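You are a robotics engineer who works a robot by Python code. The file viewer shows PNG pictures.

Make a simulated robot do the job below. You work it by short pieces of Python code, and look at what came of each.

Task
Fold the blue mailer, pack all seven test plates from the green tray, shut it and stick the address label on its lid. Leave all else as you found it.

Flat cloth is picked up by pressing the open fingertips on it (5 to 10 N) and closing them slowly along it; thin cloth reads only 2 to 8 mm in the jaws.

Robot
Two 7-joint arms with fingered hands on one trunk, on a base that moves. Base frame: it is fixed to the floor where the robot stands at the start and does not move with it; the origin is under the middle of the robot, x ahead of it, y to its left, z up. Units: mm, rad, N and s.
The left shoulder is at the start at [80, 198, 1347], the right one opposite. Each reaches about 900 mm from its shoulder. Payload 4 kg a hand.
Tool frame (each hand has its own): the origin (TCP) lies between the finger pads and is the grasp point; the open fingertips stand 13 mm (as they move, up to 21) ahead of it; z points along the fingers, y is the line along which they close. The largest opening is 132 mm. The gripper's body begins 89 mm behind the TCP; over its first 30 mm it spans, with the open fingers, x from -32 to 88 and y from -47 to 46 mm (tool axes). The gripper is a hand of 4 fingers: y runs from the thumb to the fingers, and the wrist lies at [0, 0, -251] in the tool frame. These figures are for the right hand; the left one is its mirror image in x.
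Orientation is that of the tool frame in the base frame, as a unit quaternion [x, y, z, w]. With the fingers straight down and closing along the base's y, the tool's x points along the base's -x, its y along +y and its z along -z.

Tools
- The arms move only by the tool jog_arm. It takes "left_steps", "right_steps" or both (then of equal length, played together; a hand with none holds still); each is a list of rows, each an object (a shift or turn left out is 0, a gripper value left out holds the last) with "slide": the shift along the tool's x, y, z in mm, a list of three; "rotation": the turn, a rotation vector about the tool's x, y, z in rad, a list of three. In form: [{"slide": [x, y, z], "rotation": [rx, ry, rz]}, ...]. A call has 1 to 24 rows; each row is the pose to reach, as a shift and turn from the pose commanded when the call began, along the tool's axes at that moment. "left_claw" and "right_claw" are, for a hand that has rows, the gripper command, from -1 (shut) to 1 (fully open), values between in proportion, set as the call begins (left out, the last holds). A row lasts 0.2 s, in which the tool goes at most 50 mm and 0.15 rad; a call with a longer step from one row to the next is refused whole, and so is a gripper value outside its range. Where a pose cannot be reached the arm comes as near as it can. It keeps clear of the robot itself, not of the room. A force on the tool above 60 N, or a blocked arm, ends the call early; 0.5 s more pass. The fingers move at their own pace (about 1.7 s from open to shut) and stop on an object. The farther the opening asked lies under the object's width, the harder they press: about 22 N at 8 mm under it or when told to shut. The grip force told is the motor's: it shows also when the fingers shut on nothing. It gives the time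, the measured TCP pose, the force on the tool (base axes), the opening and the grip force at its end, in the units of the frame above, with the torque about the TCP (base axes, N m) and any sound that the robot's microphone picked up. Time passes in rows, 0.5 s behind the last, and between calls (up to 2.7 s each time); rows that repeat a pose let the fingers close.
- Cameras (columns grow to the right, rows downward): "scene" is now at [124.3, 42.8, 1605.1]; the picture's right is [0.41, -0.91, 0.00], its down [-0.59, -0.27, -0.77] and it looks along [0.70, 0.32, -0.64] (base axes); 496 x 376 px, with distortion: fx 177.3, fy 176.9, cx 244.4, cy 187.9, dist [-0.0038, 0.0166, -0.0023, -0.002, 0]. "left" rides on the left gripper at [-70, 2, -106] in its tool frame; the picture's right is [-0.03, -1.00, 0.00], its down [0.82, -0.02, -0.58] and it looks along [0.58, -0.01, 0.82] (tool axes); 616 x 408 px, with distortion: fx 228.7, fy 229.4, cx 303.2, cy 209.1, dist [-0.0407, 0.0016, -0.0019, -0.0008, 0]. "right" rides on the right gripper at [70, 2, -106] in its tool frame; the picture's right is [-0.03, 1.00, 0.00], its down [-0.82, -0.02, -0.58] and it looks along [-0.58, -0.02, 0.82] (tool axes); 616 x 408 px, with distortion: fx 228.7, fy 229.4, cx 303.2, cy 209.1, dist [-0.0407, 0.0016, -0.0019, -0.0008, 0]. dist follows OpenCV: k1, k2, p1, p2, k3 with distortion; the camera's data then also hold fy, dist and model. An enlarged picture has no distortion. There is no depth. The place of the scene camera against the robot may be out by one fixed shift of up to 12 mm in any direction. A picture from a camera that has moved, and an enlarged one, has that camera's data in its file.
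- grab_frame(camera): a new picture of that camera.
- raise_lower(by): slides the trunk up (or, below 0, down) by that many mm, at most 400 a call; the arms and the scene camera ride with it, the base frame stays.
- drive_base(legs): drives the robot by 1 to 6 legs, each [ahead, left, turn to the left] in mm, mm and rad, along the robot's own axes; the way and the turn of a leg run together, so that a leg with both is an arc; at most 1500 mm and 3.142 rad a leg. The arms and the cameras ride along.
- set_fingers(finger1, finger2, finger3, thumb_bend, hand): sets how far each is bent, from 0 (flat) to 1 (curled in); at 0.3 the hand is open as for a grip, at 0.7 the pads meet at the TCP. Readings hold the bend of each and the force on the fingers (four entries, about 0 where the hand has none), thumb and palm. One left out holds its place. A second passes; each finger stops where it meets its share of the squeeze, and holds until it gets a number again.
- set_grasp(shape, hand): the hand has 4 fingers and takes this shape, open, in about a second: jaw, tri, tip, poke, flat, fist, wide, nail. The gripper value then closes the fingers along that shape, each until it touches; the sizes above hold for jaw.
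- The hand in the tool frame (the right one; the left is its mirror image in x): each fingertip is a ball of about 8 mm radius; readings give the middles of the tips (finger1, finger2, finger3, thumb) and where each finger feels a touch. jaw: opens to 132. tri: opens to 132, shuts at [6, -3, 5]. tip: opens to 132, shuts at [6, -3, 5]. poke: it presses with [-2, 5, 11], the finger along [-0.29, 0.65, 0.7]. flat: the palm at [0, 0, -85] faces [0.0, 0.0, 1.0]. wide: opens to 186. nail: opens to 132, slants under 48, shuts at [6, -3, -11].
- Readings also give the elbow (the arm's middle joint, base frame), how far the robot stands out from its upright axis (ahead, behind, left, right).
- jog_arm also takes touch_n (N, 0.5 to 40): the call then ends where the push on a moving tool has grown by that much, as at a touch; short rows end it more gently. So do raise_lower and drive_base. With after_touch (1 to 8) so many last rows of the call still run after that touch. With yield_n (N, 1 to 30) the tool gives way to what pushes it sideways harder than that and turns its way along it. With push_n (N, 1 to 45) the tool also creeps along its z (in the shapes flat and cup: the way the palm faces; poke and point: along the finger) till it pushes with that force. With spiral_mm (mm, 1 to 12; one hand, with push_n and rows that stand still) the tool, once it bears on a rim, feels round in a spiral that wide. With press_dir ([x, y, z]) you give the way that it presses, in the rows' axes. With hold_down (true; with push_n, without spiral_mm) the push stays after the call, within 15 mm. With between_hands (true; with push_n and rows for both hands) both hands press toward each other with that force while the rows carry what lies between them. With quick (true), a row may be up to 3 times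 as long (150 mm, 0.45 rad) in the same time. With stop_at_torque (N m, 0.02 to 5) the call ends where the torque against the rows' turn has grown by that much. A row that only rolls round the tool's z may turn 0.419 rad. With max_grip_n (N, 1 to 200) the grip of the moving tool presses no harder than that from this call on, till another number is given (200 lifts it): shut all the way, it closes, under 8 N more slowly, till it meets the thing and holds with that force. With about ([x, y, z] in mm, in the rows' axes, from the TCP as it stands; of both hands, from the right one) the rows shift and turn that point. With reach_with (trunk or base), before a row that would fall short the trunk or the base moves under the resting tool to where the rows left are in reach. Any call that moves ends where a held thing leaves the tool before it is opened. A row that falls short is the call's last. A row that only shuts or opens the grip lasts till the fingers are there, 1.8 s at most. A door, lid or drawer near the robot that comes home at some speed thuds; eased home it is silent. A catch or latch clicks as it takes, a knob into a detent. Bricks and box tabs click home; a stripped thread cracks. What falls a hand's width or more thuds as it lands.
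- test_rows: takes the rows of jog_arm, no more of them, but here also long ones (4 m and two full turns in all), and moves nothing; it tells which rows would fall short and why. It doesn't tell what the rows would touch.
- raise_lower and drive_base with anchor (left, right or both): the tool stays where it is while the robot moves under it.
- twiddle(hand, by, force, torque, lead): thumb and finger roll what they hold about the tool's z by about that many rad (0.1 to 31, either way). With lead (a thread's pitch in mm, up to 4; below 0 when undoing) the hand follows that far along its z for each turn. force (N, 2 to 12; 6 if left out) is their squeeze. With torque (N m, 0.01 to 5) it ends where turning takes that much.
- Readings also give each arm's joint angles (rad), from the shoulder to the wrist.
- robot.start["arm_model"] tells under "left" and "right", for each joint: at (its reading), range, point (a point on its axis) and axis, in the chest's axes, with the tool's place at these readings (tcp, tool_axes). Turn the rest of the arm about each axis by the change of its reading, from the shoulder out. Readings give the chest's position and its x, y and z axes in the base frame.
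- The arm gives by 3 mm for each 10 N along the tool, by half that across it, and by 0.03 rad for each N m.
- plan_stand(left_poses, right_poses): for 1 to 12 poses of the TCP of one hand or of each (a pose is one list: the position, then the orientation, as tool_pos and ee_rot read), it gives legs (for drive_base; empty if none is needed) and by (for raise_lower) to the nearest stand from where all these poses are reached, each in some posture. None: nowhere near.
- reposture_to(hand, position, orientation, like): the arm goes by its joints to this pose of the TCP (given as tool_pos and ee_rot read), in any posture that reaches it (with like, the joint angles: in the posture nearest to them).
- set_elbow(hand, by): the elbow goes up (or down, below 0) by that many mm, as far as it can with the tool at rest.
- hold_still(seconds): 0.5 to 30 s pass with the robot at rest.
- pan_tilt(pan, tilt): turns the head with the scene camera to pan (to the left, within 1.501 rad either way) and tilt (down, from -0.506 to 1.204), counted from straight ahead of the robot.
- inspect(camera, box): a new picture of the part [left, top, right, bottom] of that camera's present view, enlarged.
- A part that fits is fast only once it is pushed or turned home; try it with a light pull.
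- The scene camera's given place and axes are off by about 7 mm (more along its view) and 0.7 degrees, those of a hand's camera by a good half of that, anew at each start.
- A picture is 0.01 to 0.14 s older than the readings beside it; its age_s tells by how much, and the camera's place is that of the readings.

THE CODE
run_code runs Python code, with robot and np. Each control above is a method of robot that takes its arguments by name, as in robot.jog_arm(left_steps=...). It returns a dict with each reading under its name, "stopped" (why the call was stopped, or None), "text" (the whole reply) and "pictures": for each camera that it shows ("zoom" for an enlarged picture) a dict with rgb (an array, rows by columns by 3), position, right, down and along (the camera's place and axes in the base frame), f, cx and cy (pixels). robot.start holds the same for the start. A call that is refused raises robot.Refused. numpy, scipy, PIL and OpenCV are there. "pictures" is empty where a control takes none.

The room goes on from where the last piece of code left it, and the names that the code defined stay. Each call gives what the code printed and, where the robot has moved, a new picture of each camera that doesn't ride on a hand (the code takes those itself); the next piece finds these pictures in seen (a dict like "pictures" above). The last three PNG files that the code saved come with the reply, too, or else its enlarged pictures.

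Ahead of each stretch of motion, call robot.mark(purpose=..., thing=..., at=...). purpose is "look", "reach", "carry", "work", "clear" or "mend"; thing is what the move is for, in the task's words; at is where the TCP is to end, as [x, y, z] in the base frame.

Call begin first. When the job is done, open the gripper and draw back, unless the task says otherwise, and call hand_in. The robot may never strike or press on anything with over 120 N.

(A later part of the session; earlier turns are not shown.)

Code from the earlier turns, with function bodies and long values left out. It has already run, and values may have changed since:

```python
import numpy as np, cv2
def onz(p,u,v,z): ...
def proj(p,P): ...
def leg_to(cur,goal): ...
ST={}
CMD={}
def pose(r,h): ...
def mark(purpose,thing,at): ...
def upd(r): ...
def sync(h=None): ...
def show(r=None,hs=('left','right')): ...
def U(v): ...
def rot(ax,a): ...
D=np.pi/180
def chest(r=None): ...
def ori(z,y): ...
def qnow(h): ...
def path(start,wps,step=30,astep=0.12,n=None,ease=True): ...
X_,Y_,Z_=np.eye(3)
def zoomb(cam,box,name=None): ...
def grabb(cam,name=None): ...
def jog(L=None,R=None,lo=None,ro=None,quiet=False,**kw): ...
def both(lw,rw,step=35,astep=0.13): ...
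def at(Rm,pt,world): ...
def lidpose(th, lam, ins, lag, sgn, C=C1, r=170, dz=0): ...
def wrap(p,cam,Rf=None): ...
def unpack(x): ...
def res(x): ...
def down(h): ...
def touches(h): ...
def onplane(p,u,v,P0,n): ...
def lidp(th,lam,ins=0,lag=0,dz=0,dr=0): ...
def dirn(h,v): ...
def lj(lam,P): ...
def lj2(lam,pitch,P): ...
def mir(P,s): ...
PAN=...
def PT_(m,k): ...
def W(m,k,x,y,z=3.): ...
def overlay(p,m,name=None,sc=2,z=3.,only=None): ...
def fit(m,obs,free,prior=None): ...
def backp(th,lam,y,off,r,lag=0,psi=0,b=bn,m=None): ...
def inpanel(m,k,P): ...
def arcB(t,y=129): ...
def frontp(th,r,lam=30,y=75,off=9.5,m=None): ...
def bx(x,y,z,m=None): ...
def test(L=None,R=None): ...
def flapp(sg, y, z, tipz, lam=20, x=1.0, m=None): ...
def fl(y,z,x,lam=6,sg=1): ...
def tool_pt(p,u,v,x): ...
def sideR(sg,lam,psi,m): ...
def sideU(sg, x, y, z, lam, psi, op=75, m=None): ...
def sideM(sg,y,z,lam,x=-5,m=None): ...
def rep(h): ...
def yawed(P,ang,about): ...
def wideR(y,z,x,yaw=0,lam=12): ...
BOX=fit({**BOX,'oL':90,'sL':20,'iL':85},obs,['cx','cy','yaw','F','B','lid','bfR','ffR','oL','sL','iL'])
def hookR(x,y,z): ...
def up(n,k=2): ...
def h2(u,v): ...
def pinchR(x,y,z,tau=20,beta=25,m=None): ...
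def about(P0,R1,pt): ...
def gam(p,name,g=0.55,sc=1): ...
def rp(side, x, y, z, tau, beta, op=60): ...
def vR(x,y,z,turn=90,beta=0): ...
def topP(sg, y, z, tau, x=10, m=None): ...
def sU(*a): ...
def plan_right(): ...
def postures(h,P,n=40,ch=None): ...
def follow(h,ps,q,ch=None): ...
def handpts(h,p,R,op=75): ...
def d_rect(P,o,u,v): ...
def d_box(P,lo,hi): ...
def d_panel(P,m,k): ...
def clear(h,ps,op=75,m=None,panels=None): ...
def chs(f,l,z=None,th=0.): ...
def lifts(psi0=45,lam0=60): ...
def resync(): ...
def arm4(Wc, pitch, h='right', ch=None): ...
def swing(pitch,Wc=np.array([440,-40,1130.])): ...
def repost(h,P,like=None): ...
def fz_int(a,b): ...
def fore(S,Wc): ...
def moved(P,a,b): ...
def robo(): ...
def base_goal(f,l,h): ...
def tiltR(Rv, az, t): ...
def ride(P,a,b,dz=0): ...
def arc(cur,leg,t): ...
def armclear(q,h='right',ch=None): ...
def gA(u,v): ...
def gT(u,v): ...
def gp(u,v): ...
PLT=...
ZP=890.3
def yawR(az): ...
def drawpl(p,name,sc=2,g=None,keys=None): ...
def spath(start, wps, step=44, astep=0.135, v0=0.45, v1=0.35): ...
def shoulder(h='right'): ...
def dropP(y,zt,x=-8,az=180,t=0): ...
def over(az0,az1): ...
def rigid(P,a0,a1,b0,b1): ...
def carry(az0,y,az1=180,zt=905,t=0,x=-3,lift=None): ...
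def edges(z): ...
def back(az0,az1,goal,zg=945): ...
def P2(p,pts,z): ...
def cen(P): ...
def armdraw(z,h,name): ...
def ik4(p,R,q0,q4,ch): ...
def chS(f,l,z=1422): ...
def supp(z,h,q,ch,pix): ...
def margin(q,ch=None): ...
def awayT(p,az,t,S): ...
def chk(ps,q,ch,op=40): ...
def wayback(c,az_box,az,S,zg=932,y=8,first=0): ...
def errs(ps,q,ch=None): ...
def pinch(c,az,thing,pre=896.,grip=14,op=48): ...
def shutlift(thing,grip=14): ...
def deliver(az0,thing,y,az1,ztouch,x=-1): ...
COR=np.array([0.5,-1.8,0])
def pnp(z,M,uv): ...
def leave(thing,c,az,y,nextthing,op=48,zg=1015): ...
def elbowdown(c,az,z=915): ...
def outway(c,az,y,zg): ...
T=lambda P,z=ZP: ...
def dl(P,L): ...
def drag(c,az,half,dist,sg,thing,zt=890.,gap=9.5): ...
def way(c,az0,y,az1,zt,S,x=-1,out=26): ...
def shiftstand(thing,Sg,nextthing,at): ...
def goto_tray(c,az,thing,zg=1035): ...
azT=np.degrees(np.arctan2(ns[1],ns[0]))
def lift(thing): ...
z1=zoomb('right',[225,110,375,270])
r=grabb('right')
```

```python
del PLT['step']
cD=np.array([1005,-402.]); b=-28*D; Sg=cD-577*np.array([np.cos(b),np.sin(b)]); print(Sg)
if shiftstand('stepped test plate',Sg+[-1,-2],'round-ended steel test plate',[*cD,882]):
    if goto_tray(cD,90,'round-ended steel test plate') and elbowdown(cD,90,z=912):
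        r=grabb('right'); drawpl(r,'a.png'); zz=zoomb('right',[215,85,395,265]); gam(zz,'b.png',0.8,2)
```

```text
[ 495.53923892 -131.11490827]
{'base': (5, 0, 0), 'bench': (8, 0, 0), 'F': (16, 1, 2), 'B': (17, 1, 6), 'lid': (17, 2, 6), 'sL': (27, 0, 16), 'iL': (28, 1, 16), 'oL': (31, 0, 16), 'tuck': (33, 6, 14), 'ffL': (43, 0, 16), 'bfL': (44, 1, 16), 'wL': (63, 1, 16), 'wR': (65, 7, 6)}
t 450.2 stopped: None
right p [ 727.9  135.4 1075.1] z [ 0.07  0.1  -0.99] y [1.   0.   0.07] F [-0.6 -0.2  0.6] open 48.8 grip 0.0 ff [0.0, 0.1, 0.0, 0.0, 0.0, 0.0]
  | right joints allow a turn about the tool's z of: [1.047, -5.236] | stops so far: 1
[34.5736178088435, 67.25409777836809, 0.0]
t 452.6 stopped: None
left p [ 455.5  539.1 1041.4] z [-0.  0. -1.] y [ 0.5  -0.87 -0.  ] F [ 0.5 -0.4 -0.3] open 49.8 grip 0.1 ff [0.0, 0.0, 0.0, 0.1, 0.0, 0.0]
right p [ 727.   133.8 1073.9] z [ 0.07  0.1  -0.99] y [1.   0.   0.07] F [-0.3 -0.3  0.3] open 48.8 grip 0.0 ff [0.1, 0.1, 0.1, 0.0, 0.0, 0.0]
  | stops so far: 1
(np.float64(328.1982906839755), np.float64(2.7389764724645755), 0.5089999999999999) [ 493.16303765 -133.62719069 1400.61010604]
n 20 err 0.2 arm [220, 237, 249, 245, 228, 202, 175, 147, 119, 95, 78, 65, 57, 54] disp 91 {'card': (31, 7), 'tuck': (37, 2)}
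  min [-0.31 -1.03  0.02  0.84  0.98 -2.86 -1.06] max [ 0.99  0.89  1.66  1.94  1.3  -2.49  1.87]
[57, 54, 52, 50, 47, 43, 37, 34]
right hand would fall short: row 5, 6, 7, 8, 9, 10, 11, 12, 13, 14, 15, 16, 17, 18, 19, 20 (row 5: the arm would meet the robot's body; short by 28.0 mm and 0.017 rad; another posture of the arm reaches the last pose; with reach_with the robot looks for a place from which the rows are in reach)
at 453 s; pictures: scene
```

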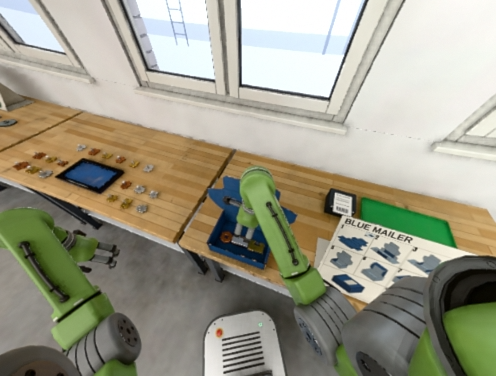

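```python
S=shoulder()
def corridor(t1,t2,t3,z=1085,l=-84):
    return [awayT([722,30,z-5],0,t1,S),awayT([757,-58,z],0,t2,S),awayT([835,l,z+3],0,t3,S),awayT([930,-115,z+8],15,3,S)]
for args in [(10,12,6,1085),(14,16,8,1085),(12,14,8,1075),(16,18,10,1100)]:
    w=corridor(*args)+[awayT([1005,-240,1085],55,0,S),(np.r_[cD,1035],yawR(90))]
    ps=spath(CMD['right'],w,step=44,astep=0.135,v0=0.5,v1=0.35)
    print(args); e,Q=chk(ps,qnow('right'),None,48); print([margin(q) for q in Q][-8:]); test(R=ps)
```

```text
(10, 12, 6, 1085)
n 21 err 0.2 arm [220, 237, 238, 228, 212, 187, 161, 137, 116, 97, 84, 74, 67, 63] disp 85 {'card': (12, 8), 'wR': (23, 5), 'tuck': (39, 0)}
  min [-0.3  -1.11  0.02  0.8   0.99 -2.86 -1.06] max [ 0.99  0.86  1.66  1.8   1.3  -2.51  1.87]
[63, 61, 58, 50, 41, 35, 33, 34]
right hand would fall short: row 5, 6, 7, 8, 9, 10, 11, 12, 13, 14, 15, 16, 17, 18, 19, 20, 21 (row 5: the arm would meet the robot's body; short by 19.0 mm and 0.017 rad; another posture of the arm reaches the last pose; with reach_with the robot looks for a place from which the rows are in reach)
(14, 16, 8, 1085)
n 21 err 0.1 arm [222, 239, 241, 232, 217, 192, 164, 139, 117, 99, 86, 75, 67, 63] disp 85 {'card': (12, 8), 'wR': (24, 5)}
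  min [-0.31 -1.11  0.02  0.79  0.99 -2.86 -1.06] max [ 0.99  0.86  1.66  1.92  1.3  -2.51  1.85]
[63, 61, 58, 50, 41, 35, 33, 34]
right hand would fall short: row 5, 6, 7, 8, 9, 10, 11, 12, 13, 14, 15, 16, 17, 18, 19, 20, 21 (row 5: the arm would meet the robot's body; short by 19.0 mm and 0.017 rad; another posture of the arm reaches the last pose; with reach_with the robot looks for a place from which the rows are in reach)
(12, 14, 8, 1075)
n 21 err 0.1 arm [221, 238, 235, 224, 208, 183, 156, 132, 110, 92, 80, 70, 64, 61] disp 86 {'card': (14, 8), 'wR': (23, 5), 'tuck': (39, 0)}
  min [-0.31 -1.11  0.02  0.81  0.99 -2.86 -1.06] max [ 0.99  0.86  1.66  1.86  1.3  -2.51  1.84]
[61, 60, 59, 52, 43, 35, 33, 34]
right hand would fall short: row 5, 6, 7, 8, 9, 10, 11, 12, 13, 14, 15, 16, 17, 18, 19, 20, 21 (row 5: the arm would meet the robot's body; short by 19.0 mm and 0.017 rad; another posture of the arm reaches the last pose; with reach_with the robot looks for a place from which the rows are in reach)
(16, 18, 10, 1100)
n 21 err 0.2 arm [221, 240, 249, 243, 230, 205, 176, 150, 128, 110, 97, 85, 76, 68] disp 84 {'card': (16, 8), 'wR': (30, 5)}
  min [-0.31 -1.12  0.02  0.73  0.99 -2.86 -1.06] max [ 0.99  0.86  1.66  1.97  1.3  -2.51  1.86]
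[68, 62, 56, 48, 39, 34, 33, 34]
right hand would fall short: row 5, 6, 7, 8, 9, 10, 11, 12, 13, 14, 15, 16, 17, 18, 19, 20, 21 (row 5: the arm would meet the robot's body; short by 17.0 mm and 0.017 rad; another posture of the arm reaches the last pose; with reach_with the robot looks for a place from which the rows are in reach)
at 453 s; pictures: scene
```

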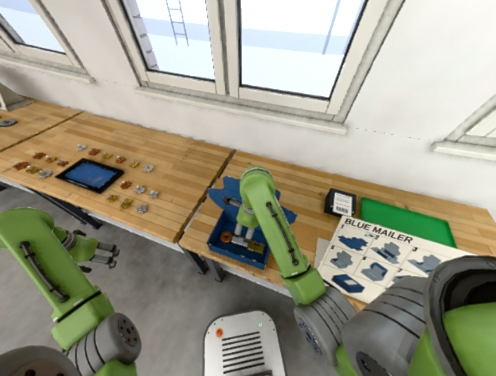

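```python
for (a1,a2,a3) in [([745,45,1125,18],[790,-8,1150,18],[880,-60,1150,14]),([750,45,1140,24],[795,-5,1160,24],[885,-55,1155,16]),([750,45,1125,14],[795,-5,1145,14],[885,-55,1145,10]),([755,60,1160,28],[805,5,1185,28],[890,-50,1170,18])]:
    w=[awayT(a[:3],0,a[3],S) for a in (a1,a2,a3)]+[awayT([978,-170,1115],25,5,S),awayT([1010,-300,1075],62,0,S),(np.r_[cD,1035],yawR(90))]
    ps=spath(CMD['right'],w,step=44,astep=0.135,v0=0.5,v1=0.35)
    print(a1,a2,a3); e,Q=chk(ps,qnow('right'),None,48); print(Q[:9,:2].round(2).tolist()); test(R=ps)
```

```text
[745, 45, 1125, 18] [790, -8, 1150, 18] [880, -60, 1150, 14]
n 21 err 1.6 arm [219, 234, 249, 245, 228, 201, 177, 154, 130, 106, 89, 78, 70, 63] disp 87 {'tuck': (27, 3), 'lid': (35, 3)}
  min [-0.31 -1.03 -0.    0.82  0.99 -2.86 -1.06] max [ 0.99  0.87  1.66  1.7   1.32 -2.51  1.88]
[[-0.31, -0.82], [-0.24, -0.93], [-0.13, -1.01], [-0.01, -1.03], [0.11, -0.93], [0.21, -0.77], [0.29, -0.6], [0.37, -0.43], [0.45, -0.25]]
right hand would fall short: row 5, 6, 7, 8, 9, 10, 11, 12, 13, 14, 15, 16, 17, 18, 19, 20, 21 (row 5: the arm would meet the robot's body; short by 5.0 mm and 0.0 rad; another posture of the arm reaches the last pose; with reach_with the robot looks for a place from which the rows are in reach)
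[750, 45, 1140, 24] [795, -5, 1160, 24] [885, -55, 1155, 16]
n 21 err 0.2 arm [219, 233, 247, 252, 237, 211, 181, 155, 129, 106, 89, 79, 70, 64] disp 87 {'tuck': (24, 3)}
  min [-0.31 -1.   -0.01  0.82  0.99 -2.86 -1.06] max [ 0.99  0.87  1.66  1.85  1.33 -2.51  1.88]
[[-0.31, -0.82], [-0.26, -0.93], [-0.15, -0.99], [-0.02, -1.0], [0.1, -0.94], [0.21, -0.82], [0.28, -0.61], [0.36, -0.43], [0.44, -0.25]]
right hand would fall short: row 6, 7, 8, 9, 10, 11, 12, 13, 14, 15, 16, 17, 18, 19, 20, 21 (row 6: the arm would meet the robot's body; short by 40.0 mm and 0.052 rad; another posture of the arm reaches the last pose; with reach_with the robot looks for a place from which the rows are in reach)
[750, 45, 1125, 14] [795, -5, 1145, 14] [885, -55, 1145, 10]
n 20 err 12.8 arm [217, 229, 243, 232, 211, 184, 161, 142, 118, 96, 82, 73, 65, 59] disp 87 {'tuck': (21, 3), 'lid': (29, 3), 'wR': (34, 3)}
  min [-0.3  -0.96 -0.    0.81  0.99 -2.86 -1.06] max [ 0.99  0.87  1.66  1.59  1.31 -2.51  1.91]
[[-0.3, -0.81], [-0.23, -0.89], [-0.11, -0.96], [0.02, -0.93], [0.14, -0.84], [0.23, -0.67], [0.3, -0.48], [0.39, -0.31], [0.47, -0.13]]
right hand would fall short: row 4, 5, 6, 7, 8, 9, 10, 11, 12, 13, 14, 15, 16, 17, 18, 19, 20 (row 4: joint 3, 6 at its end (1 is at the shoulder); short by 12.0 mm and 0.0 rad; another posture of the arm reaches the last pose; with reach_with the robot looks for a place from which the rows are in reach)
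[755, 60, 1160, 28] [805, 5, 1185, 28] [890, -50, 1170, 18]
n 21 err 0.3 arm [218, 229, 239, 246, 245, 223, 191, 164, 137, 113, 92, 81, 71, 64] disp 87 {'tuck': (21, 3)}
  min [-0.32 -0.96 -0.01  0.82  0.99 -2.86 -1.06] max [ 0.99  0.87  1.66  1.87  1.33 -2.51  1.89]
[[-0.32, -0.81], [-0.28, -0.91], [-0.19, -0.95], [-0.07, -0.96], [0.05, -0.92], [0.17, -0.82], [0.25, -0.61], [0.33, -0.44], [0.42, -0.28]]
right hand would fall short: row 6, 7, 8, 9, 10, 11, 12, 13, 14, 15, 16, 17, 18, 19, 20, 21 (row 6: the arm would meet the robot's body; short by 24.0 mm and 0.035 rad; another posture of the arm reaches the last pose; with reach_with the robot looks for a place from which the rows are in reach)
at 453 s; pictures: scene
```

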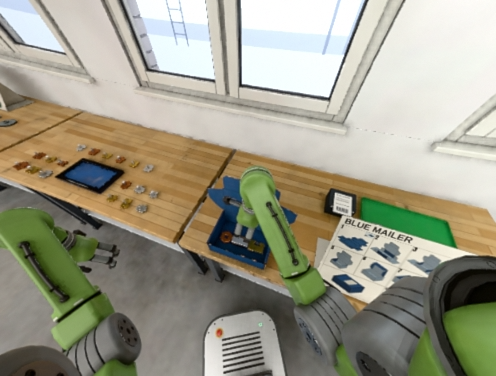

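```python
f0,l0,h0=robo(); S=shoulder(); h1=8*D
Rz=lambda a: np.array([[np.cos(a),-np.sin(a)],[np.sin(a),np.cos(a)]])
off=Rz(-h0)@(S[:2]-[f0,l0]); c1=np.array([494.5,-133])-Rz(h1)@off; print(off,c1)
leg=leg_to(ST['robot x, y, heading'],base_goal(*c1,h1)); print(leg)
mark('reach','round-ended steel test plate',[*cD,882])
upd(robot.drive_base(legs=[leg],anchor='right')); sync(); show(); print(robo(),shoulder(),qnow('right'))
S=shoulder()
w=[awayT(a[:3],0,a[3],S) for a in ([735,50,1105,16],[775,-15,1138,21],[878,-66,1146,16])]+[awayT([978,-172,1115],25,5,S),awayT([1012,-300,1075],62,0,S),(np.r_[cD,1035],yawR(90))]
ps=spath(CMD['right'],w,step=44,astep=0.135,v0=0.5,v1=0.35)
e,Q=chk(ps,qnow('right'),None,48); print([margin(q) for q in Q][-8:]); test(R=ps)
```

```text
[  77.60072294 -199.46735844] [389.89399114  53.72622258]
[75.15348741868063, 28.833086134489786, -0.3693736598404538]
t 456.4 stopped: None
left p [ 709.   506.4 1040.5] z [-0. -0. -1.] y [ 0.14 -0.99  0.  ] F [0.1 0.2 0. ] open 49.8 grip 0.0 ff [0.0, 0.0, 0.1, 0.1, 0.1, 0.1]
right p [ 729.7  132.1 1073.4] z [ 0.07  0.1  -0.99] y [ 1.   -0.01  0.07] F [-0.   0.7 -0.3] open 48.8 grip 0.0 ff [0.1, 0.1, 0.0, 0.0, 0.1, 0.0]
  | stops so far: 1
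(np.float64(390.14960240234257), np.float64(52.799789254257405), 0.12400000000000005) [ 493.13024256 -131.70059529 1401.08893837] [-0.707 -0.77   1.679  1.173  1.054 -2.571  1.89 ]
n 21 err 0.1 arm [222, 239, 248, 246, 233, 208, 182, 157, 131, 107, 89, 79, 71, 64] disp 87 {'tuck': (35, 0), 'lid': (38, 0), 'wR': (39, 3)}
  min [-0.67 -1.07 -0.01  0.83  0.99 -2.86 -1.07] max [ 0.61  0.88  1.66  1.81  1.31 -2.5   1.85]
[64, 58, 53, 46, 40, 36, 35, 34]
every row is in reach
at 456 s; pictures: scene
```

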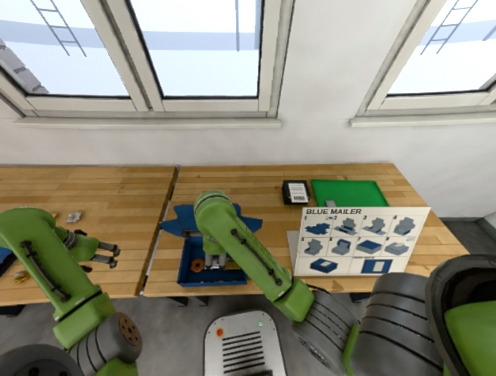

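```python
jog(R=ps); print(margin(qnow('right')),chest()[0],qnow('right'))
if not ST['stopped'] and elbowdown(cD,90,z=915):
    r=grabb('right'); drawpl(r,'a.png'); zz=zoomb('right',[215,75,395,255]); gam(zz,'b.png',0.8,2)
```

```text
t 461.7 stopped: None
right p [1004.  -401.2 1035. ] z [ 0.  0. -1.] y [0. 1. 0.] F [-0.8  0.5  0.1] open 48.8 grip 0.0 ff [0.0, 0.0, 0.1, 0.0, 0.0, 0.0]
  | right joints allow a turn about the tool's z of: [4.363, -1.92] | stops so far: 1
46 [ 393.18771698   52.94071419 1402.3       ] [ 0.614  0.675  0.445  0.756  0.904 -2.395 -1.15 ]
91 [ 392.95007127   53.38062841 1432.5       ] [ 0.614  0.602  0.777  0.279  0.681 -2.037 -1.375]
0.1 [82, 63, 45, 30, 26, 23, 23] [ 0.61  1.02 -0.06  0.27  0.42 -1.45 -1.64]
t 464.5 stopped: None
right p [1004.9 -401.4  917.4] z [ 0.  0. -1.] y [-0.01  1.    0.  ] F [-0.5  0.3  0.7] open 48.8 grip 0.0 ff [0.0, 0.0, 0.0, 0.0, 0.0, 0.0]
  | right joints allow a turn about the tool's z of: [4.538, -1.396] | stops so far: 1
26 [ 392.81031402   53.55517901 1432.5       ] [ 0.616  0.771  0.311  0.293  0.496 -1.641 -1.576]
at 465 s; pictures: scene, a.png, b.png
```

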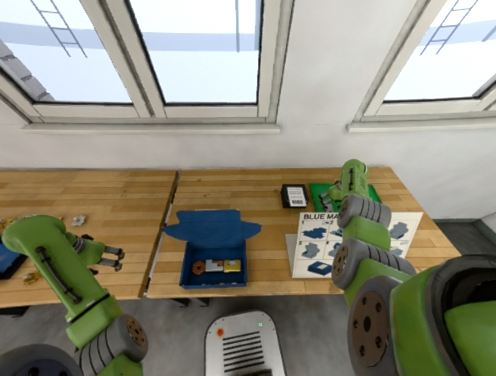

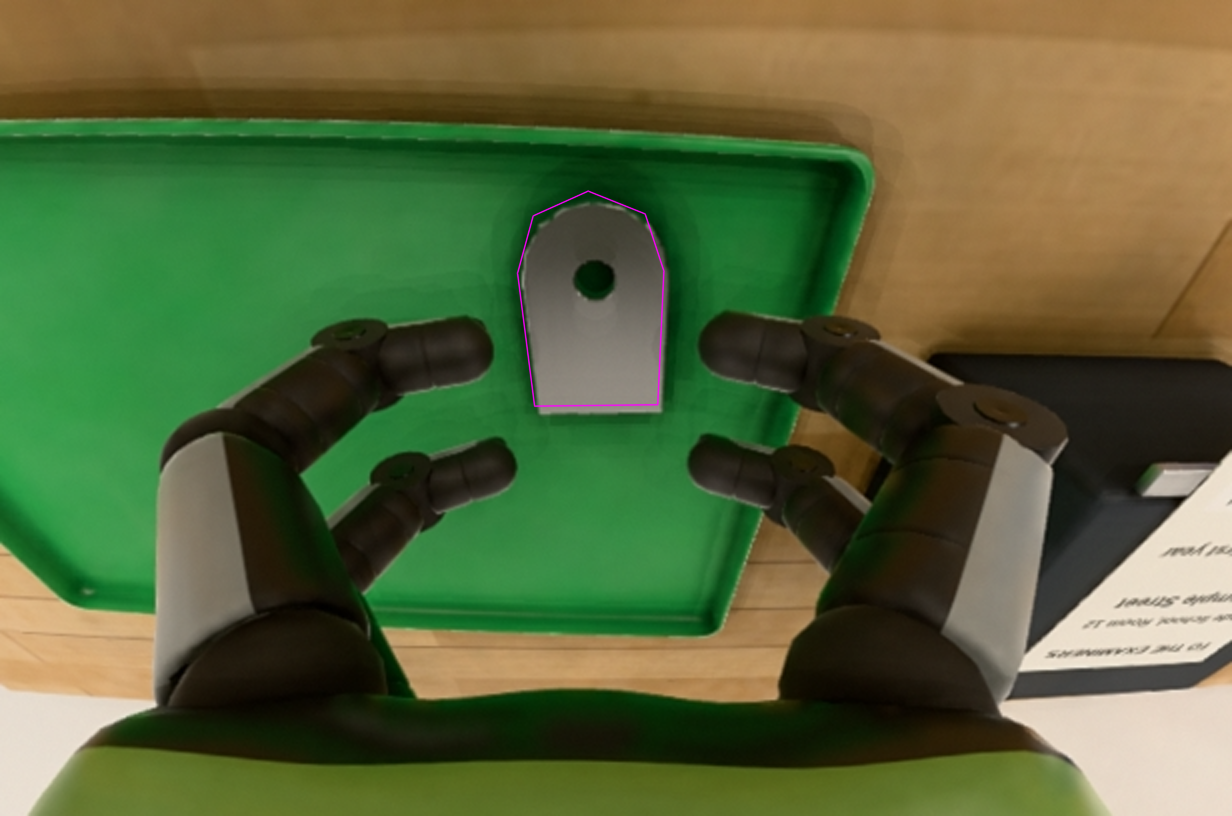

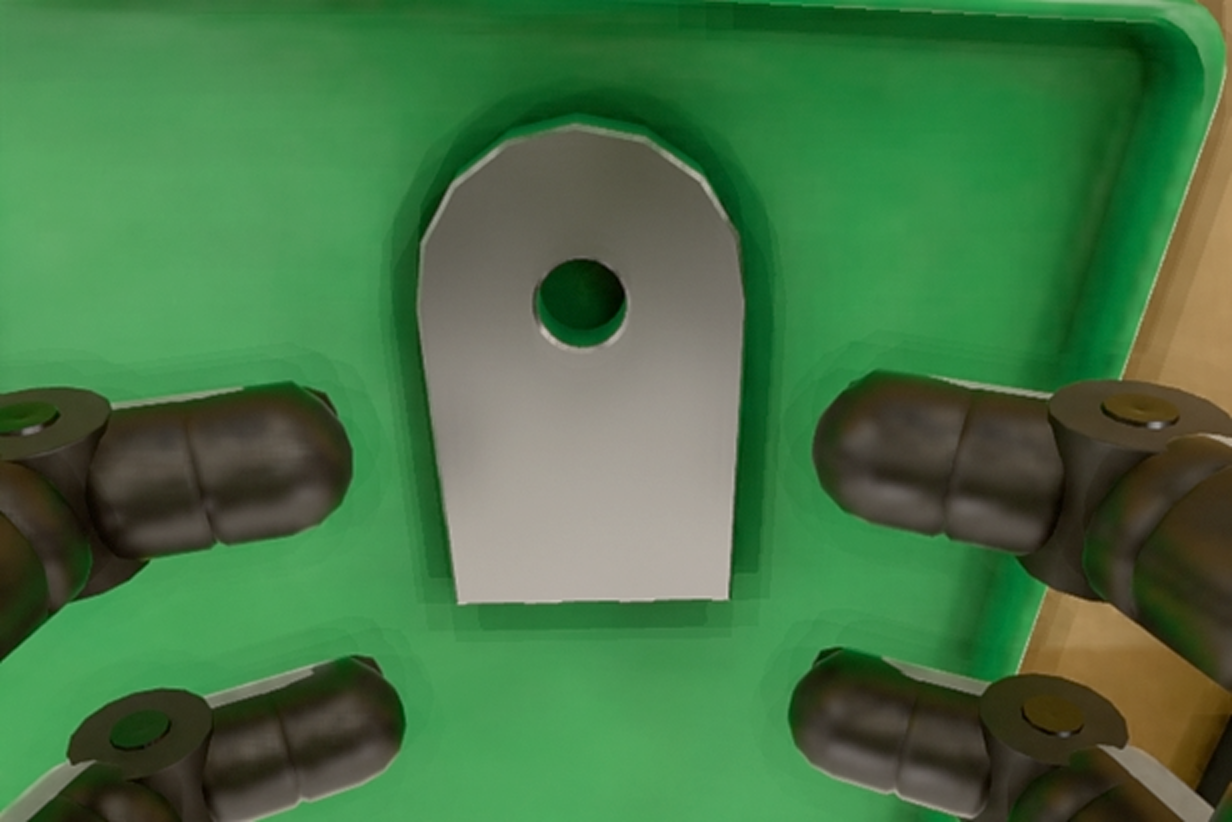

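```python
Do=P2(zz,[(729,600),(457,603),(416,304),(745,301),(579,122)],ZP); p,R=pose(ST,'right'); print(T(Do).round(1),Do.round(1))
ed=Do[2]-Do[1]+Do[3]-Do[0]; ed/=np.linalg.norm(ed); cD=(Do[0]+Do[1])/2+27.5*ed+(R@COR)[:2]; azD=np.degrees(np.arctan2(ed[1],ed[0]))%360-90; print(cD,azD)
if pinch(cD,azD,'round-ended steel test plate',pre=897.):
    d=(np.r_[cD,0]-pose(ST,'right')[0])@pose(ST,'right')[1]; print('off',d[:2].round(1),margin(qnow('right')))
    jog(R=[CMD['right']]*6,ro=0,max_grip_n=14,push_n=3)
    lift('round-ended steel test plate')
z1=zoomb('right',[225,90,375,260]); gam(z1,'a.png',0.8,1)
```

```text
[[-29.4  23. ]
 [-28.9 -21. ]
 [ 20.  -21.1]
 [ 19.4  23.1]
 [ 41.9   1.7]] [[1034.1 -378.1]
 [1034.1 -422.1]
 [ 985.1 -422.7]
 [ 985.4 -378.5]
 [ 963.1 -400. ]]
[1006.14085629 -402.15954389] 90.57958296818762
err [-0.9  0.8 -2. ] op 48.8 margin 23
t 467.2 stopped: None
right p [1003.3 -401.   881.3] z [ 0.01 -0.01 -1.  ] y [-0.01  1.   -0.01] F [ 0.4 -1.   2.2] open 48.5 grip 0.1 ff [1.2, 0.4, 0.2, 0.1, 0.0, 0.0]
  | right_touch: [[20.7, 28.4, -3.0], [-14.9, 27.6, -3.2], -, -] | right joints allow a turn about the tool's z of: [0.0, 0.0] | stops so far: 1
off [1.5 3.4] 22
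t 469.8 stopped: None
right p [1004.6 -400.4  881.4] z [ 0.01 -0.01 -1.  ] y [-0.02  1.   -0.01] F [-0.2 -0.8  3.3] open 39.4 grip 13.8 ff [11.9, 10.7, 10.8, 0.0, 12.2, 0.0]
  | left_mean force: [-0.08, 0.0, -0.12] | right_mean force: [-0.24, -0.47, 3.12] | right_touch: [[17.5, 23.2, -11.4], [-18.2, 21.5, -11.1], [-17.5, -21.7, -10.3], [20.7, -22.1, -9.2]] | right joints allow a turn about the tool's z of: [4.712, -1.396] | stops so far: 1
t 471.1 stopped: None
right p [1010.1 -404.4  904. ] z [-0.  0. -1.] y [-0.01  1.    0.  ] F [-0.5  0.3 -1.4] open 37.8 grip 13.9 ff [10.0, 9.4, 10.0, 0.1, 10.4, 0.0]
  | right_touch: [[19.4, 20.9, -9.8], [-18.1, 20.5, -9.2], [-21.3, -22.8, -3.8], [21.9, -21.8, -4.3]] | right joints allow a turn about the tool's z of: [4.538, -1.396] | stops so far: 1
27 [ 0.614  0.923  0.117  0.264  0.456 -1.553 -1.611]
at 471 s; pictures: scene, a.png
```

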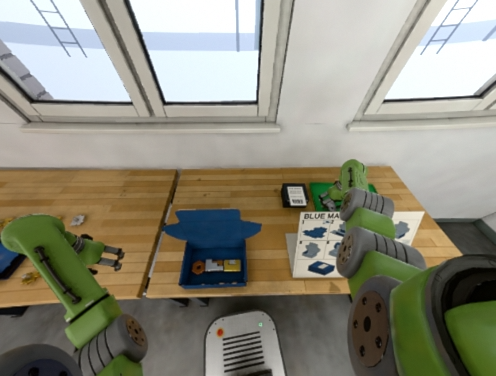

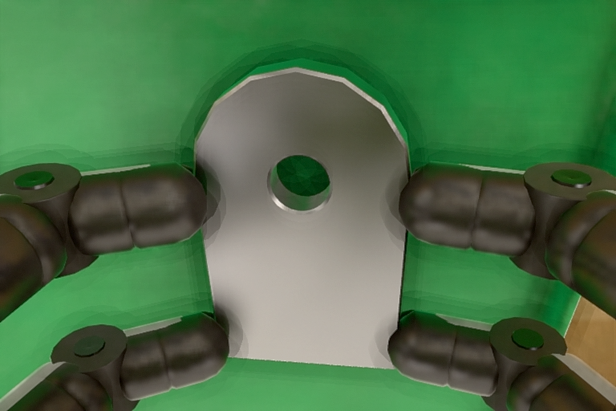

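```python
ok=deliver(azD,'round-ended steel test plate',-62,180,902)
r=grabb('right'); gam(r,'a.png',0.6,2)
```

```text
n 26 err 0.2 arm [38, 62, 80, 90, 97, 104, 109, 109, 111, 114, 122, 134, 144, 162] disp 55 {'F': (16, 25), 'base': (17, 25), 'B': (18, 25), 'lid': (18, 25), 'bench': (20, 25), 'iR': (21, 25), 'sR': (23, 25), 'ffR': (27, 25), 'bfR': (27, 25), 'oR': (28, 25), 'wR': (29, 25), 'tuck': (33, 25)}
  min [-0.65 -1.15  0.16  0.22  0.47 -2.5  -1.95] max [ 0.61  0.97  1.66  1.96  0.99 -1.59 -1.52]
every row is in reach
t 478.0 stopped: None
right p [728.8  99.  911. ] z [-0. -0. -1.] y [-1.  0.  0.] F [-0.9 -1.2 -2. ] open 36.8 grip 14.4 ff [9.8, 10.5, 8.6, 0.0, 11.3, 0.0]
  | right_touch: [[18.9, 23.6, -3.6], [-20.1, 23.5, -3.1], [-17.1, -21.1, -3.7], [14.8, -20.6, -5.0]] | right joints allow a turn about the tool's z of: [4.712, -1.571] | stops so far: 1
err [ 4.2 -1.   2. ]
t 479.4 stopped: stopped in row 4 (right hand): the force on the tool changed by as much as was asked; the commanded pose now lies on the row's line, as far along as the tool got
right p [734.2  95.7 902.4] z [-0. -0. -1.] y [-1.  0.  0.] F [ 0.8 -0.  -1.4] open 36.9 grip 13.4 ff [10.5, 9.4, 9.2, 0.0, 10.2, 0.0]
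  | right_touch: [[19.7, 21.7, -3.8], [-16.6, 22.7, -4.1], [-20.4, -21.1, -3.1], [20.9, -21.1, -4.0]] | right joints allow a turn about the tool's z of: [4.712, -1.396] | stops so far: 1 | stopped in row 4 (right hand): the force on the tool changed by as much as was asked; the commanded pose now lies on the row's line, as far along as the tool got
at 479 s; pictures: scene, a.png
```

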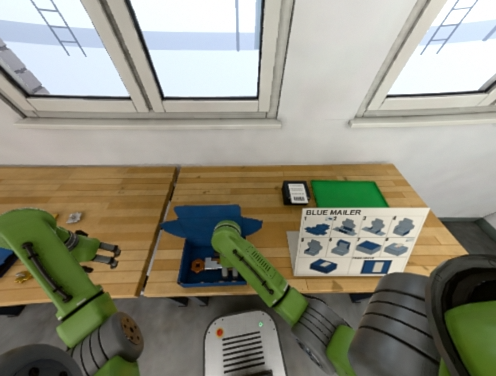

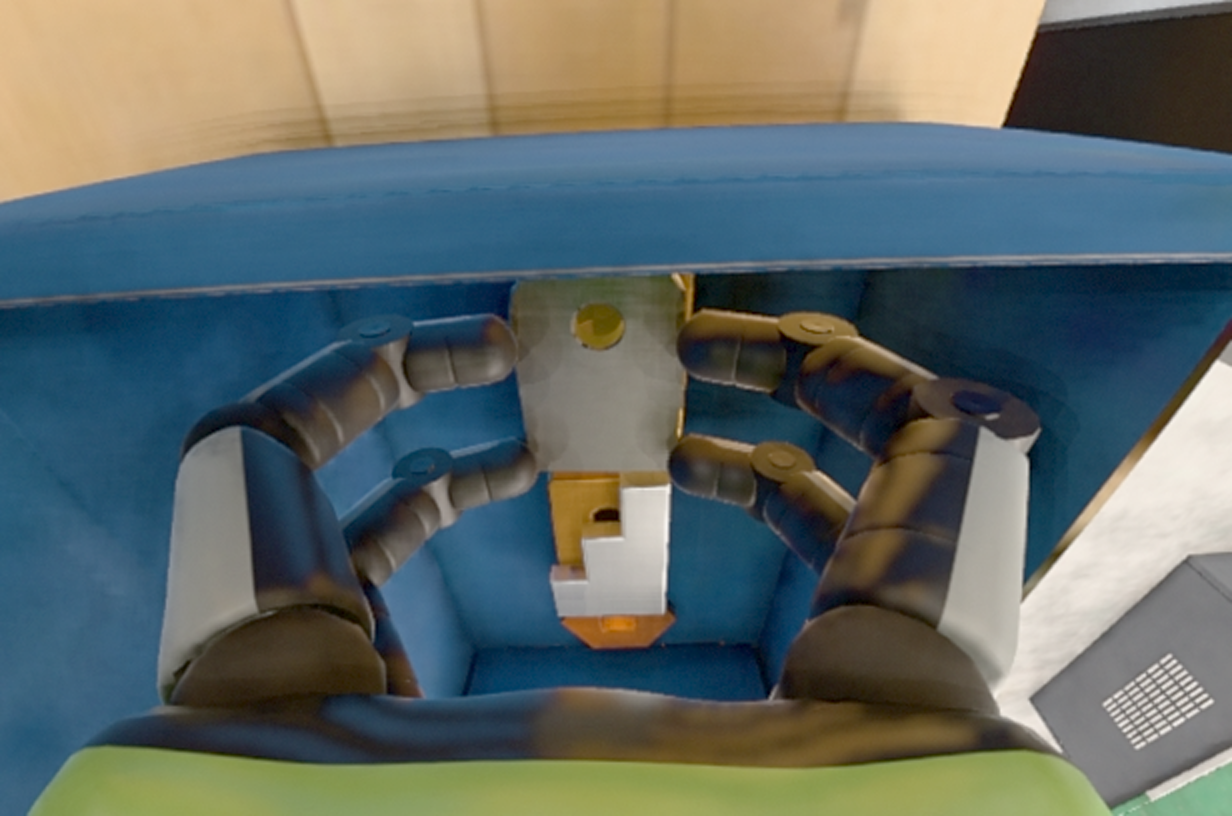

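```python
r=grabb('right'); p,R=pose(ST,'right')
for nm,(u,v),z in [('D hole',(598,326),907.5),('D square end',(610,470),907.5),('step tail top',(645,487),907.5),('step wide end',(610,615),907.5),('hex far',(622,648),890.5)]:
    print(nm,inpanel(BOX,'base',onz(r,*h2(u,v),z)))
print(T(Do).round(1)[:0], inpanel(BOX,'base',p))
s=grabb('scene'); zs=zoomb('scene',[155,195,275,295]); overlay(zs,BOX,'a.png',only=['base','F','B','iR','iL','lid','tuck','wL','wR'])
overlay(r,BOX,'b.png',only=['base','F','B','iR','iL','sR'])
```

```text
D hole [  1.3 -82.7  27.7]
D square end [ -0.4 -35.8  27.7]
step tail top [-11.2 -28.4  27.7]
step wide end [ 1.5 42.9 27.7]
hex far [ -3.2 101.6  10.7]
[] [  0.2 -64.3  22.6]
at 479 s; pictures: a.png, b.png
```

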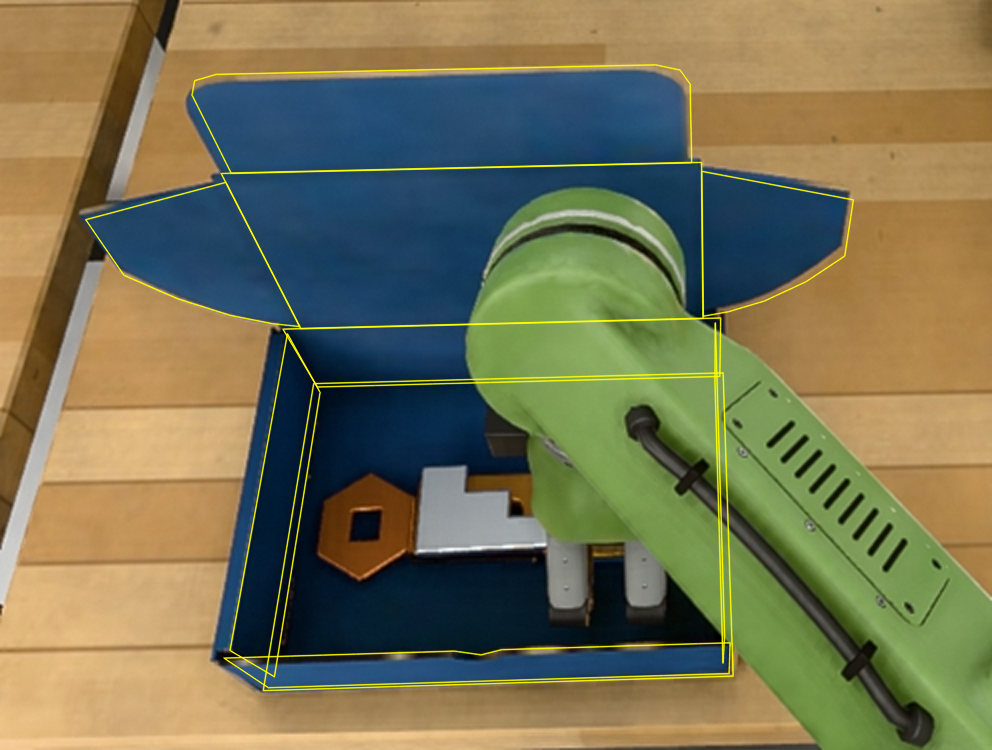

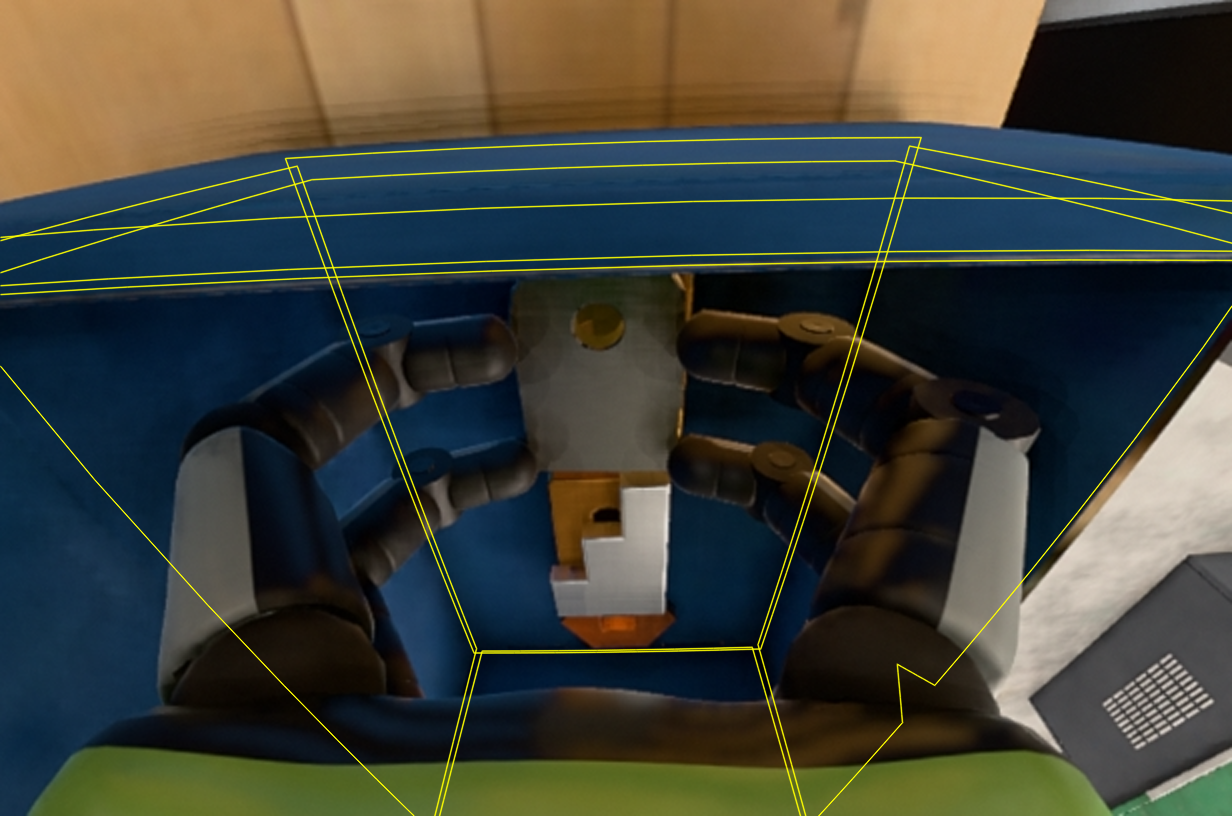

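```python
def wingP(h,m,s=116,hh=42,beta=18,back=0,lean=0):
    sg=1 if h=='left' else -1; k='wL' if sg>0 else 'wR'; Rw,tw=PT_(m,k)
    es=Rw[:,0]; eh=sg*Rw[:,1]; z=-(np.cos(beta*D)*es+np.sin(beta*D)*eh); cam=np.cos(beta*D)*eh-np.sin(beta*D)*es
    x=cam if h=='right' else -cam; R=np.column_stack([x,np.cross(z,x),z])
    if lean: R=rot(cam*(-sg),lean*D)@R
    return at(R,[0,0,5+back],W(m,k,160.5+s,sg*(108.5+hh),1.5))
def MM(th,w,a=0,m=None): return {**(m or BOX),'lid':th+90-(m or BOX)['B'],'wL':w,'wR':w,'tuck':a}
def tuckP(m,t=48,lead=0,back=0,y=0,sgn=1):
    Rt,tt=PT_(m,'tuck'); z=-Rt[:,0]; n=Rt[:,2]
    R=rot(Y_,-lead*D)@ori(z,sgn*n); return at(R,[0,0,5+back],W(m,'tuck',315.5+t,y,1.5))
m0=MM(-3,1.5); print(wingP('right',m0),wingP('left',m0)); print(wingP('right',MM(55,94)),wingP('right',m0,lean=8)[1][:,2],wingP('left',m0,lean=8)[1][:,2])
print(tuckP(MM(46,88,0)),tuckP(MM(46,88,78),lead=-12))
SCH=[(-3,1.5),(0,20),(3,40),(6,60),(10,80),(16,93),(26,94),(36,94),(46,94),(55,93)]
def chB(f,l,z,h=0): return (np.array([f+2,l,z],float),rot(Z_,h*D))
qs={'right':qnow('right'),'left':qnow('left')}
for f in (120,170,220,270,320):
    for z in (1430,1370,1310,1250):
        ch=chB(f,160,z); h='right'
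        q=np.array([0,0.3,0.9,0.7,0.9,-2.3,-1.5])
        ps=[wingP(h,m0,back=45,lean=4)]+[wingP(h,MM(*s_),lean=4*(1-s_[1]/94)) for s_ in SCH]+[wingP(h,MM(52,90),back=60)]
        ps=[ps[0]]+path(ps[0],ps[1:],step=25,ease=False)
        e,Q=follow(h,ps,q,ch)
        print(f,z,round(e,1),Q[0].round(2),Q[-4].round(2),'q6max',Q[:,5].max().round(2),'dq',np.abs(np.diff(Q,axis=0)).max().round(2))
```

```text
(array([ 820.09517283,    7.96983684, 1082.93711155]), array([[-0.04103434, -0.99828733, -0.04169642],
       [-0.95073061,  0.02617695,  0.3089111 ],
       [-0.30729055,  0.05231802, -0.95017648]])) (array([ 820.09517283,  312.03016316, 1082.93711155]), array([[ 0.04103434, -0.99828733, -0.04169642],
       [-0.95073061, -0.02617695, -0.3089111 ],
       [ 0.30729055,  0.05231802, -0.95017648]]))
(array([691.08111502,  54.53755158, 995.96689303]), array([[-0.29104289,  0.04001067,  0.955873  ],
       [ 0.06634235,  0.99756405, -0.02155594],
       [-0.95440701,  0.05714116, -0.29298832]])) [ 0.09764411  0.30226167 -0.94821069] [ 0.09764411 -0.30226167 -0.94821069]
(array([ 665.29096645,  160.        , 1106.77660436]), array([[ 0.        , -0.69465837,  0.7193398 ],
       [-1.        ,  0.        ,  0.        ],
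       [ 0.        , -0.7193398 , -0.69465837]])) (array([ 658.98625311,  160.        , 1041.2454184 ]), array([[ 0.        ,  0.37460659,  0.92718385],
       [-1.        ,  0.        ,  0.        ],
       [ 0.        , -0.92718385,  0.37460659]]))
120 1430 0.2 [ 0.07  0.94  0.41  0.44  1.11 -2.23 -2.3 ] [-0.36 -0.45  0.49  1.58 -0.57 -0.64 -0.57] q6max -0.58 dq 0.28
120 1370 0.2 [ 0.07  1.    0.49  0.39  1.22 -2.38 -2.17] [-0.36 -0.53  0.64  1.67 -0.38 -0.79 -0.7 ] q6max -0.71 dq 0.23
120 1310 0.1 [ 0.07  1.12  0.51  0.32  1.32 -2.5  -2.06] [-0.36 -0.59  0.8   1.73 -0.25 -0.95 -0.77] q6max -0.87 dq 0.24
120 1250 0.1 [ 0.07  1.3   0.45  0.24  1.39 -2.59 -1.97] [-0.36 -0.62  0.97  1.75 -0.14 -1.12 -0.81] q6max -1.03 dq 0.24
170 1430 0.3 [ 0.08  0.59  0.78  0.56  1.28 -2.45 -2.11] [-0.44 -0.61  0.51  1.68 -0.68 -0.68 -0.41] q6max -0.63 dq 0.31
170 1370 0.1 [ 0.08  0.66  0.9   0.44  1.41 -2.6  -1.97] [-0.44 -0.69  0.66  1.78 -0.49 -0.81 -0.57] q6max -0.75 dq 0.25
170 1310 0.2 [ 0.08  0.77  0.98  0.29  1.52 -2.72 -1.85] [-0.44 -0.76  0.81  1.86 -0.34 -0.97 -0.66] q6max -0.89 dq 0.24
170 1250 0.1 [ 0.08  0.95  1.    0.13  1.6  -2.81 -1.75] [-0.44 -0.81  0.99  1.89 -0.22 -1.13 -0.72] q6max -1.04 dq 0.24
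220 1430 0.2 [ 0.09  0.3   1.06  0.64  1.41 -2.61 -1.97] [-0.55 -0.74  0.49  1.79 -0.8  -0.76 -0.22] q6max -0.74 dq 0.32
220 1370 0.2 [ 0.09  0.37  1.23  0.46  1.55 -2.76 -1.82] [-0.55 -0.82  0.62  1.91 -0.61 -0.87 -0.39] q6max -0.84 dq 0.27
220 1310 0.2 [ 0.09  0.5   1.36  0.23  1.65 -2.86 -1.71] [-0.55 -0.9   0.77  2.   -0.46 -1.01 -0.5 ] q6max -0.96 dq 0.24
220 1250 10.9 [ 0.09  0.65  1.44  0.03  1.66 -2.86 -1.7 ] [-0.55 -0.75  0.67  2.21 -0.27 -1.26 -0.62] q6max -1.18 dq 0.26
270 1430 0.1 [ 0.1   0.02  1.31  0.71  1.52 -2.73 -1.86] [-0.73 -0.85  0.45  1.88 -0.9  -0.92  0.03] q6max -0.92 dq 0.3
270 1370 0.2 [ 0.1   0.08  1.53  0.47  1.65 -2.86 -1.72] [-0.73 -0.93  0.56  2.03 -0.74 -1.01 -0.14] q6max -1.01 dq 0.28
270 1310 11.5 [ 0.1   0.28  1.66  0.14  1.66 -2.86 -1.72] [-0.73 -0.93  0.59  2.2  -0.57 -1.15 -0.29] q6max -1.14 dq 0.26
270 1250 38.3 [ 0.1   0.45  1.66  0.03  1.69 -2.86 -1.69] [-0.73 -0.61  0.23  2.57 -0.35 -1.43 -0.47] q6max -1.36 dq 0.31
320 1430 0.2 [ 0.11 -0.26  1.52  0.8   1.59 -2.8  -1.8 ] [-1.04 -0.94  0.44  1.94 -0.9  -1.23  0.33] q6max -1.19 dq 0.27
320 1370 25.1 [ 0.11 -0.23  1.66  0.71  1.68 -2.86 -1.71] [-1.04 -1.03  0.53  2.09 -0.79 -1.3   0.19] q6max -1.3 dq 0.28
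320 1310 70.2 [ 0.13 -0.18  1.66  0.77  1.74 -2.86 -1.65] [-1.03 -0.84  0.25  2.45 -0.64 -1.44 -0.01] q6max -1.44 dq 0.29
320 1250 87.3 [ 0.11  0.42  1.66  0.03  1.73 -2.86 -1.69] [-1.03 -0.86  0.39  2.55 -0.52 -1.59 -0.15] q6max -1.59 dq 0.94
at 479 s; pictures: none, as the robot has not moved
```

```python
def tuckseq(sgn,th=46):
    return [tuckP(MM(th,88,0),back=55,sgn=sgn),tuckP(MM(th,88,0),sgn=sgn)]+[tuckP(MM(th,88,a),lead=ld,sgn=sgn) for a,ld in ((10,12),(25,12),(45,5),(62,-5),(78,-12))]
for f,l,z in [(130,160,1430),(170,160,1430),(210,160,1430),(170,160,1340),(170,200,1430),(170,200,1340),(130,200,1340)]:
  for sgn in (1,-1):
    ch=chB(f,l,z); h='right'
    q=np.array([0,0.3,0.9,0.7,0.9,-2.3,-1.5])
    ps=[wingP(h,m0,back=45,lean=4)]+[wingP(h,MM(*s_),lean=4*(1-s_[1]/94)) for s_ in SCH]+[wingP(h,MM(52,90),back=110)]
    e1,Q1=follow(h,[ps[0]]+path(ps[0],ps[1:],step=25,ease=False),q,ch)
    p2=path(ps[-1],tuckseq(sgn),step=25,ease=False)
    e,Q=follow(h,p2,Q1[-1],ch)
    print(f,l,z,sgn,round(e1,1),round(e,1),Q[-1].round(2),'q6max',Q[:,5].max().round(2),'q7',Q[:,6].min().round(2),Q[:,6].max().round(2),'dq',np.abs(np.diff(Q,axis=0)).max().round(2))
for s_ in SCH[::3]+[SCH[-1]]:
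    m=MM(*s_); print(s_,clear('right',[wingP('right',m,lean=4*(1-s_[1]/94))],3,m,[k for k in PAN if k!='wR']))
for a,ld in ((0,0),(45,5),(78,-12)):
    m=MM(46,88,a); print(a,clear('right',[tuckP(m,lead=ld)],3,m,[k for k in PAN if k!='tuck']))
```

```text
130 160 1430 1 0.2 0.2 [-0.74 -0.09  0.1   1.17 -1.99 -1.24 -0.46] q6max -0.82 q7 -2.09 -0.46 dq 0.27
130 160 1430 -1 0.2 0.2 [-0.74 -0.03 -0.03  1.25 -1.99 -1.23  2.67] q6max -0.92 q7 -0.25 2.67 dq 0.28
170 160 1430 1 0.3 0.1 [-0.85 -0.21  0.2   1.2  -1.89 -1.34 -0.49] q6max -0.92 q7 -2.01 -0.34 dq 0.24
170 160 1430 -1 0.3 0.1 [-0.85 -0.13  0.02  1.31 -1.89 -1.32  2.63] q6max -1.04 q7 -0.05 2.63 dq 0.25
210 160 1430 1 0.2 0.1 [-0.97 -0.32  0.26  1.22 -1.77 -1.46 -0.51] q6max -1.12 q7 -1.91 -0.08 dq 0.21
210 160 1430 -1 0.2 0.1 [-0.97 -0.22  0.04  1.36 -1.77 -1.44  2.6 ] q6max -1.26 q7 0.2 2.6 dq 0.22
170 160 1340 1 0.2 0.1 [-0.85 -0.43  0.42  1.45 -1.83 -1.14 -0.81] q6max -1.07 q7 -2.01 -0.53 dq 0.23
170 160 1340 -1 0.2 0.1 [-0.85 -0.33  0.23  1.58 -1.82 -1.12  2.29] q6max -1.06 q7 -0.23 2.29 dq 0.24
170 200 1430 1 0.2 0.2 [-0.73 -0.27  0.14  1.31 -2.   -1.24 -0.45] q6max -0.66 q7 -2.12 -0.45 dq 0.26
170 200 1430 -1 0.2 0.2 [-0.73 -0.19 -0.04  1.42 -2.   -1.23  2.68] q6max -0.79 q7 -0.27 2.68 dq 0.27
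170 200 1340 1 0.2 0.1 [-0.73 -0.46  0.32  1.59 -1.93 -1.02 -0.77] q6max -0.88 q7 -2.12 -0.77 dq 0.26
170 200 1340 -1 0.2 0.2 [-0.73 -0.38  0.17  1.69 -1.92 -1.01  2.34] q6max -0.93 q7 -0.46 2.34 dq 0.27
130 200 1340 1 0.1 0.3 [-0.63 -0.3   0.19  1.6  -2.   -0.91 -0.76] q6max -0.79 q7 -2.2 -0.76 dq 0.32
130 200 1340 -1 0.1 0.2 [-0.63 -0.27  0.13  1.64 -2.   -0.9   2.37] q6max -0.79 q7 -0.65 2.37 dq 0.32
(-3, 1.5) {'lid': (18, 0, 4), 'tuck': (32, 0, 1), 'card': (46, 0, 16)}
(6, 60) {'lid': (17, 0, 4), 'tuck': (28, 0, 5)}
(26, 94) {'lid': (15, 0, 4), 'tuck': (22, 0, 5), 'sR': (63, 0, 8), 'oR': (65, 0, 8), 'iR': (65, 0, 8), 'ffR': (71, 0, 8)}
(55, 93) {'sR': (5, 0, 8), 'iR': (6, 0, 8), 'oR': (7, 0, 8), 'ffR': (11, 0, 8), 'lid': (15, 0, 4), 'F': (17, 0, 9), 'tuck': (23, 0, 5), 'bfR': (53, 0, 8)}
(55, 93) {'sR': (5, 0, 8), 'iR': (6, 0, 8), 'oR': (7, 0, 8), 'ffR': (11, 0, 8), 'lid': (15, 0, 4), 'F': (17, 0, 9), 'tuck': (23, 0, 5), 'bfR': (53, 0, 8)}
0 {'lid': (41, 0, 0)}
45 {'lid': (39, 0, 4), 'F': (58, 0, 6)}
78 {'F': (13, 0, 6), 'lid': (38, 0, 0)}
at 479 s; pictures: none, as the robot has not moved
```

```python
sync('right'); p0,R0=CMD['right']
mark('carry','round-ended steel test plate',p0+np.array([0,6.5,0]))
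jog(R=[(p0+np.array([0,d,0.3]),R0) for d in (3,6.5)],quiet=True); print(pose(ST,'right')[0],ST['stopped'])
p0,R0=CMD['right']; S=shoulder()
w=[(p0+np.array([0,0,45.]),R0),(np.r_[p0[:2]+[-2,-2],990],R0),awayT([705,45,1080],180,9,S)]
ps=[CMD['right']]*2+spath(CMD['right'],w,step=44,v0=0.35,v1=0.45)
print(clear('right',ps,48))
if test(R=ps):
    mark('clear','round-ended steel test plate',ps[-1][0]); jog(R=ps,ro=48)
    leg=leg_to(ST['robot x, y, heading'],base_goal(170,160,0)); print(leg)
    mark('reach','wings of the mailer lid',wingP('right',m0)[0])
    upd(robot.drive_base(legs=[leg],anchor='both')); sync(); show(); print(robo(),chest()[0])
    upd(robot.set_grasp(shape='jaw',hand='right')); sync()
    s=grabb('scene'); print(proj(s,np.array([bx(0,0,120)])))
```

```text
[734.82537466 103.22034079 904.2       ] None
{'base': (7, 1, 0), 'bench': (10, 1, 0), 'B': (16, 1, 2), 'lid': (16, 2, 2), 'F': (17, 1, 14), 'sR': (23, 0, 16), 'oR': (24, 0, 16), 'iR': (25, 0, 10), 'ffR': (30, 0, 14), 'bfR': (30, 0, 10), 'tuck': (31, 1, 22), 'wR': (32, 2, 10)}
every row is in reach
t 483.9 stopped: None
right p [ 707.5   44.1 1082.1] z [ 0.12  0.1  -0.99] y [-0.99  0.01 -0.12] F [-0.5  0.8 -0.1] open 48.4 grip 0.0 ff [0.1, 0.1, 0.0, 0.1, 0.0, 0.1]
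  | right joints allow a turn about the tool's z of: [4.363, -1.745] | stops so far: 1
[-213.05711950236542, 121.01582738483438, -0.1259999999999999]
t 489.6 stopped: None
left p [ 708.5  506.5 1041.7] z [ 0.  0. -1.] y [ 0.15 -0.99 -0.  ] F [ 0.1 -0.3 -0.1] open 49.8 grip 0.0 ff [0.1, 0.0, 0.1, 0.1, 0.1, 0.0]
right p [ 709.4   45.1 1081.5] z [ 0.12  0.1  -0.99] y [-0.99 -0.   -0.12] F [-0.5 -0.3  0.6] open 48.4 grip 0.0 ff [0.0, 0.0, 0.0, 0.0, 0.0, 0.0]
  | stops so far: 1
(np.float64(171.11450815449422), np.float64(156.42737963363552), 0.01100000000000001) [ 175.42991274  158.62221066 1404.9       ]
[[225.69122594 204.82714325]]
at 490 s; pictures: scene
```

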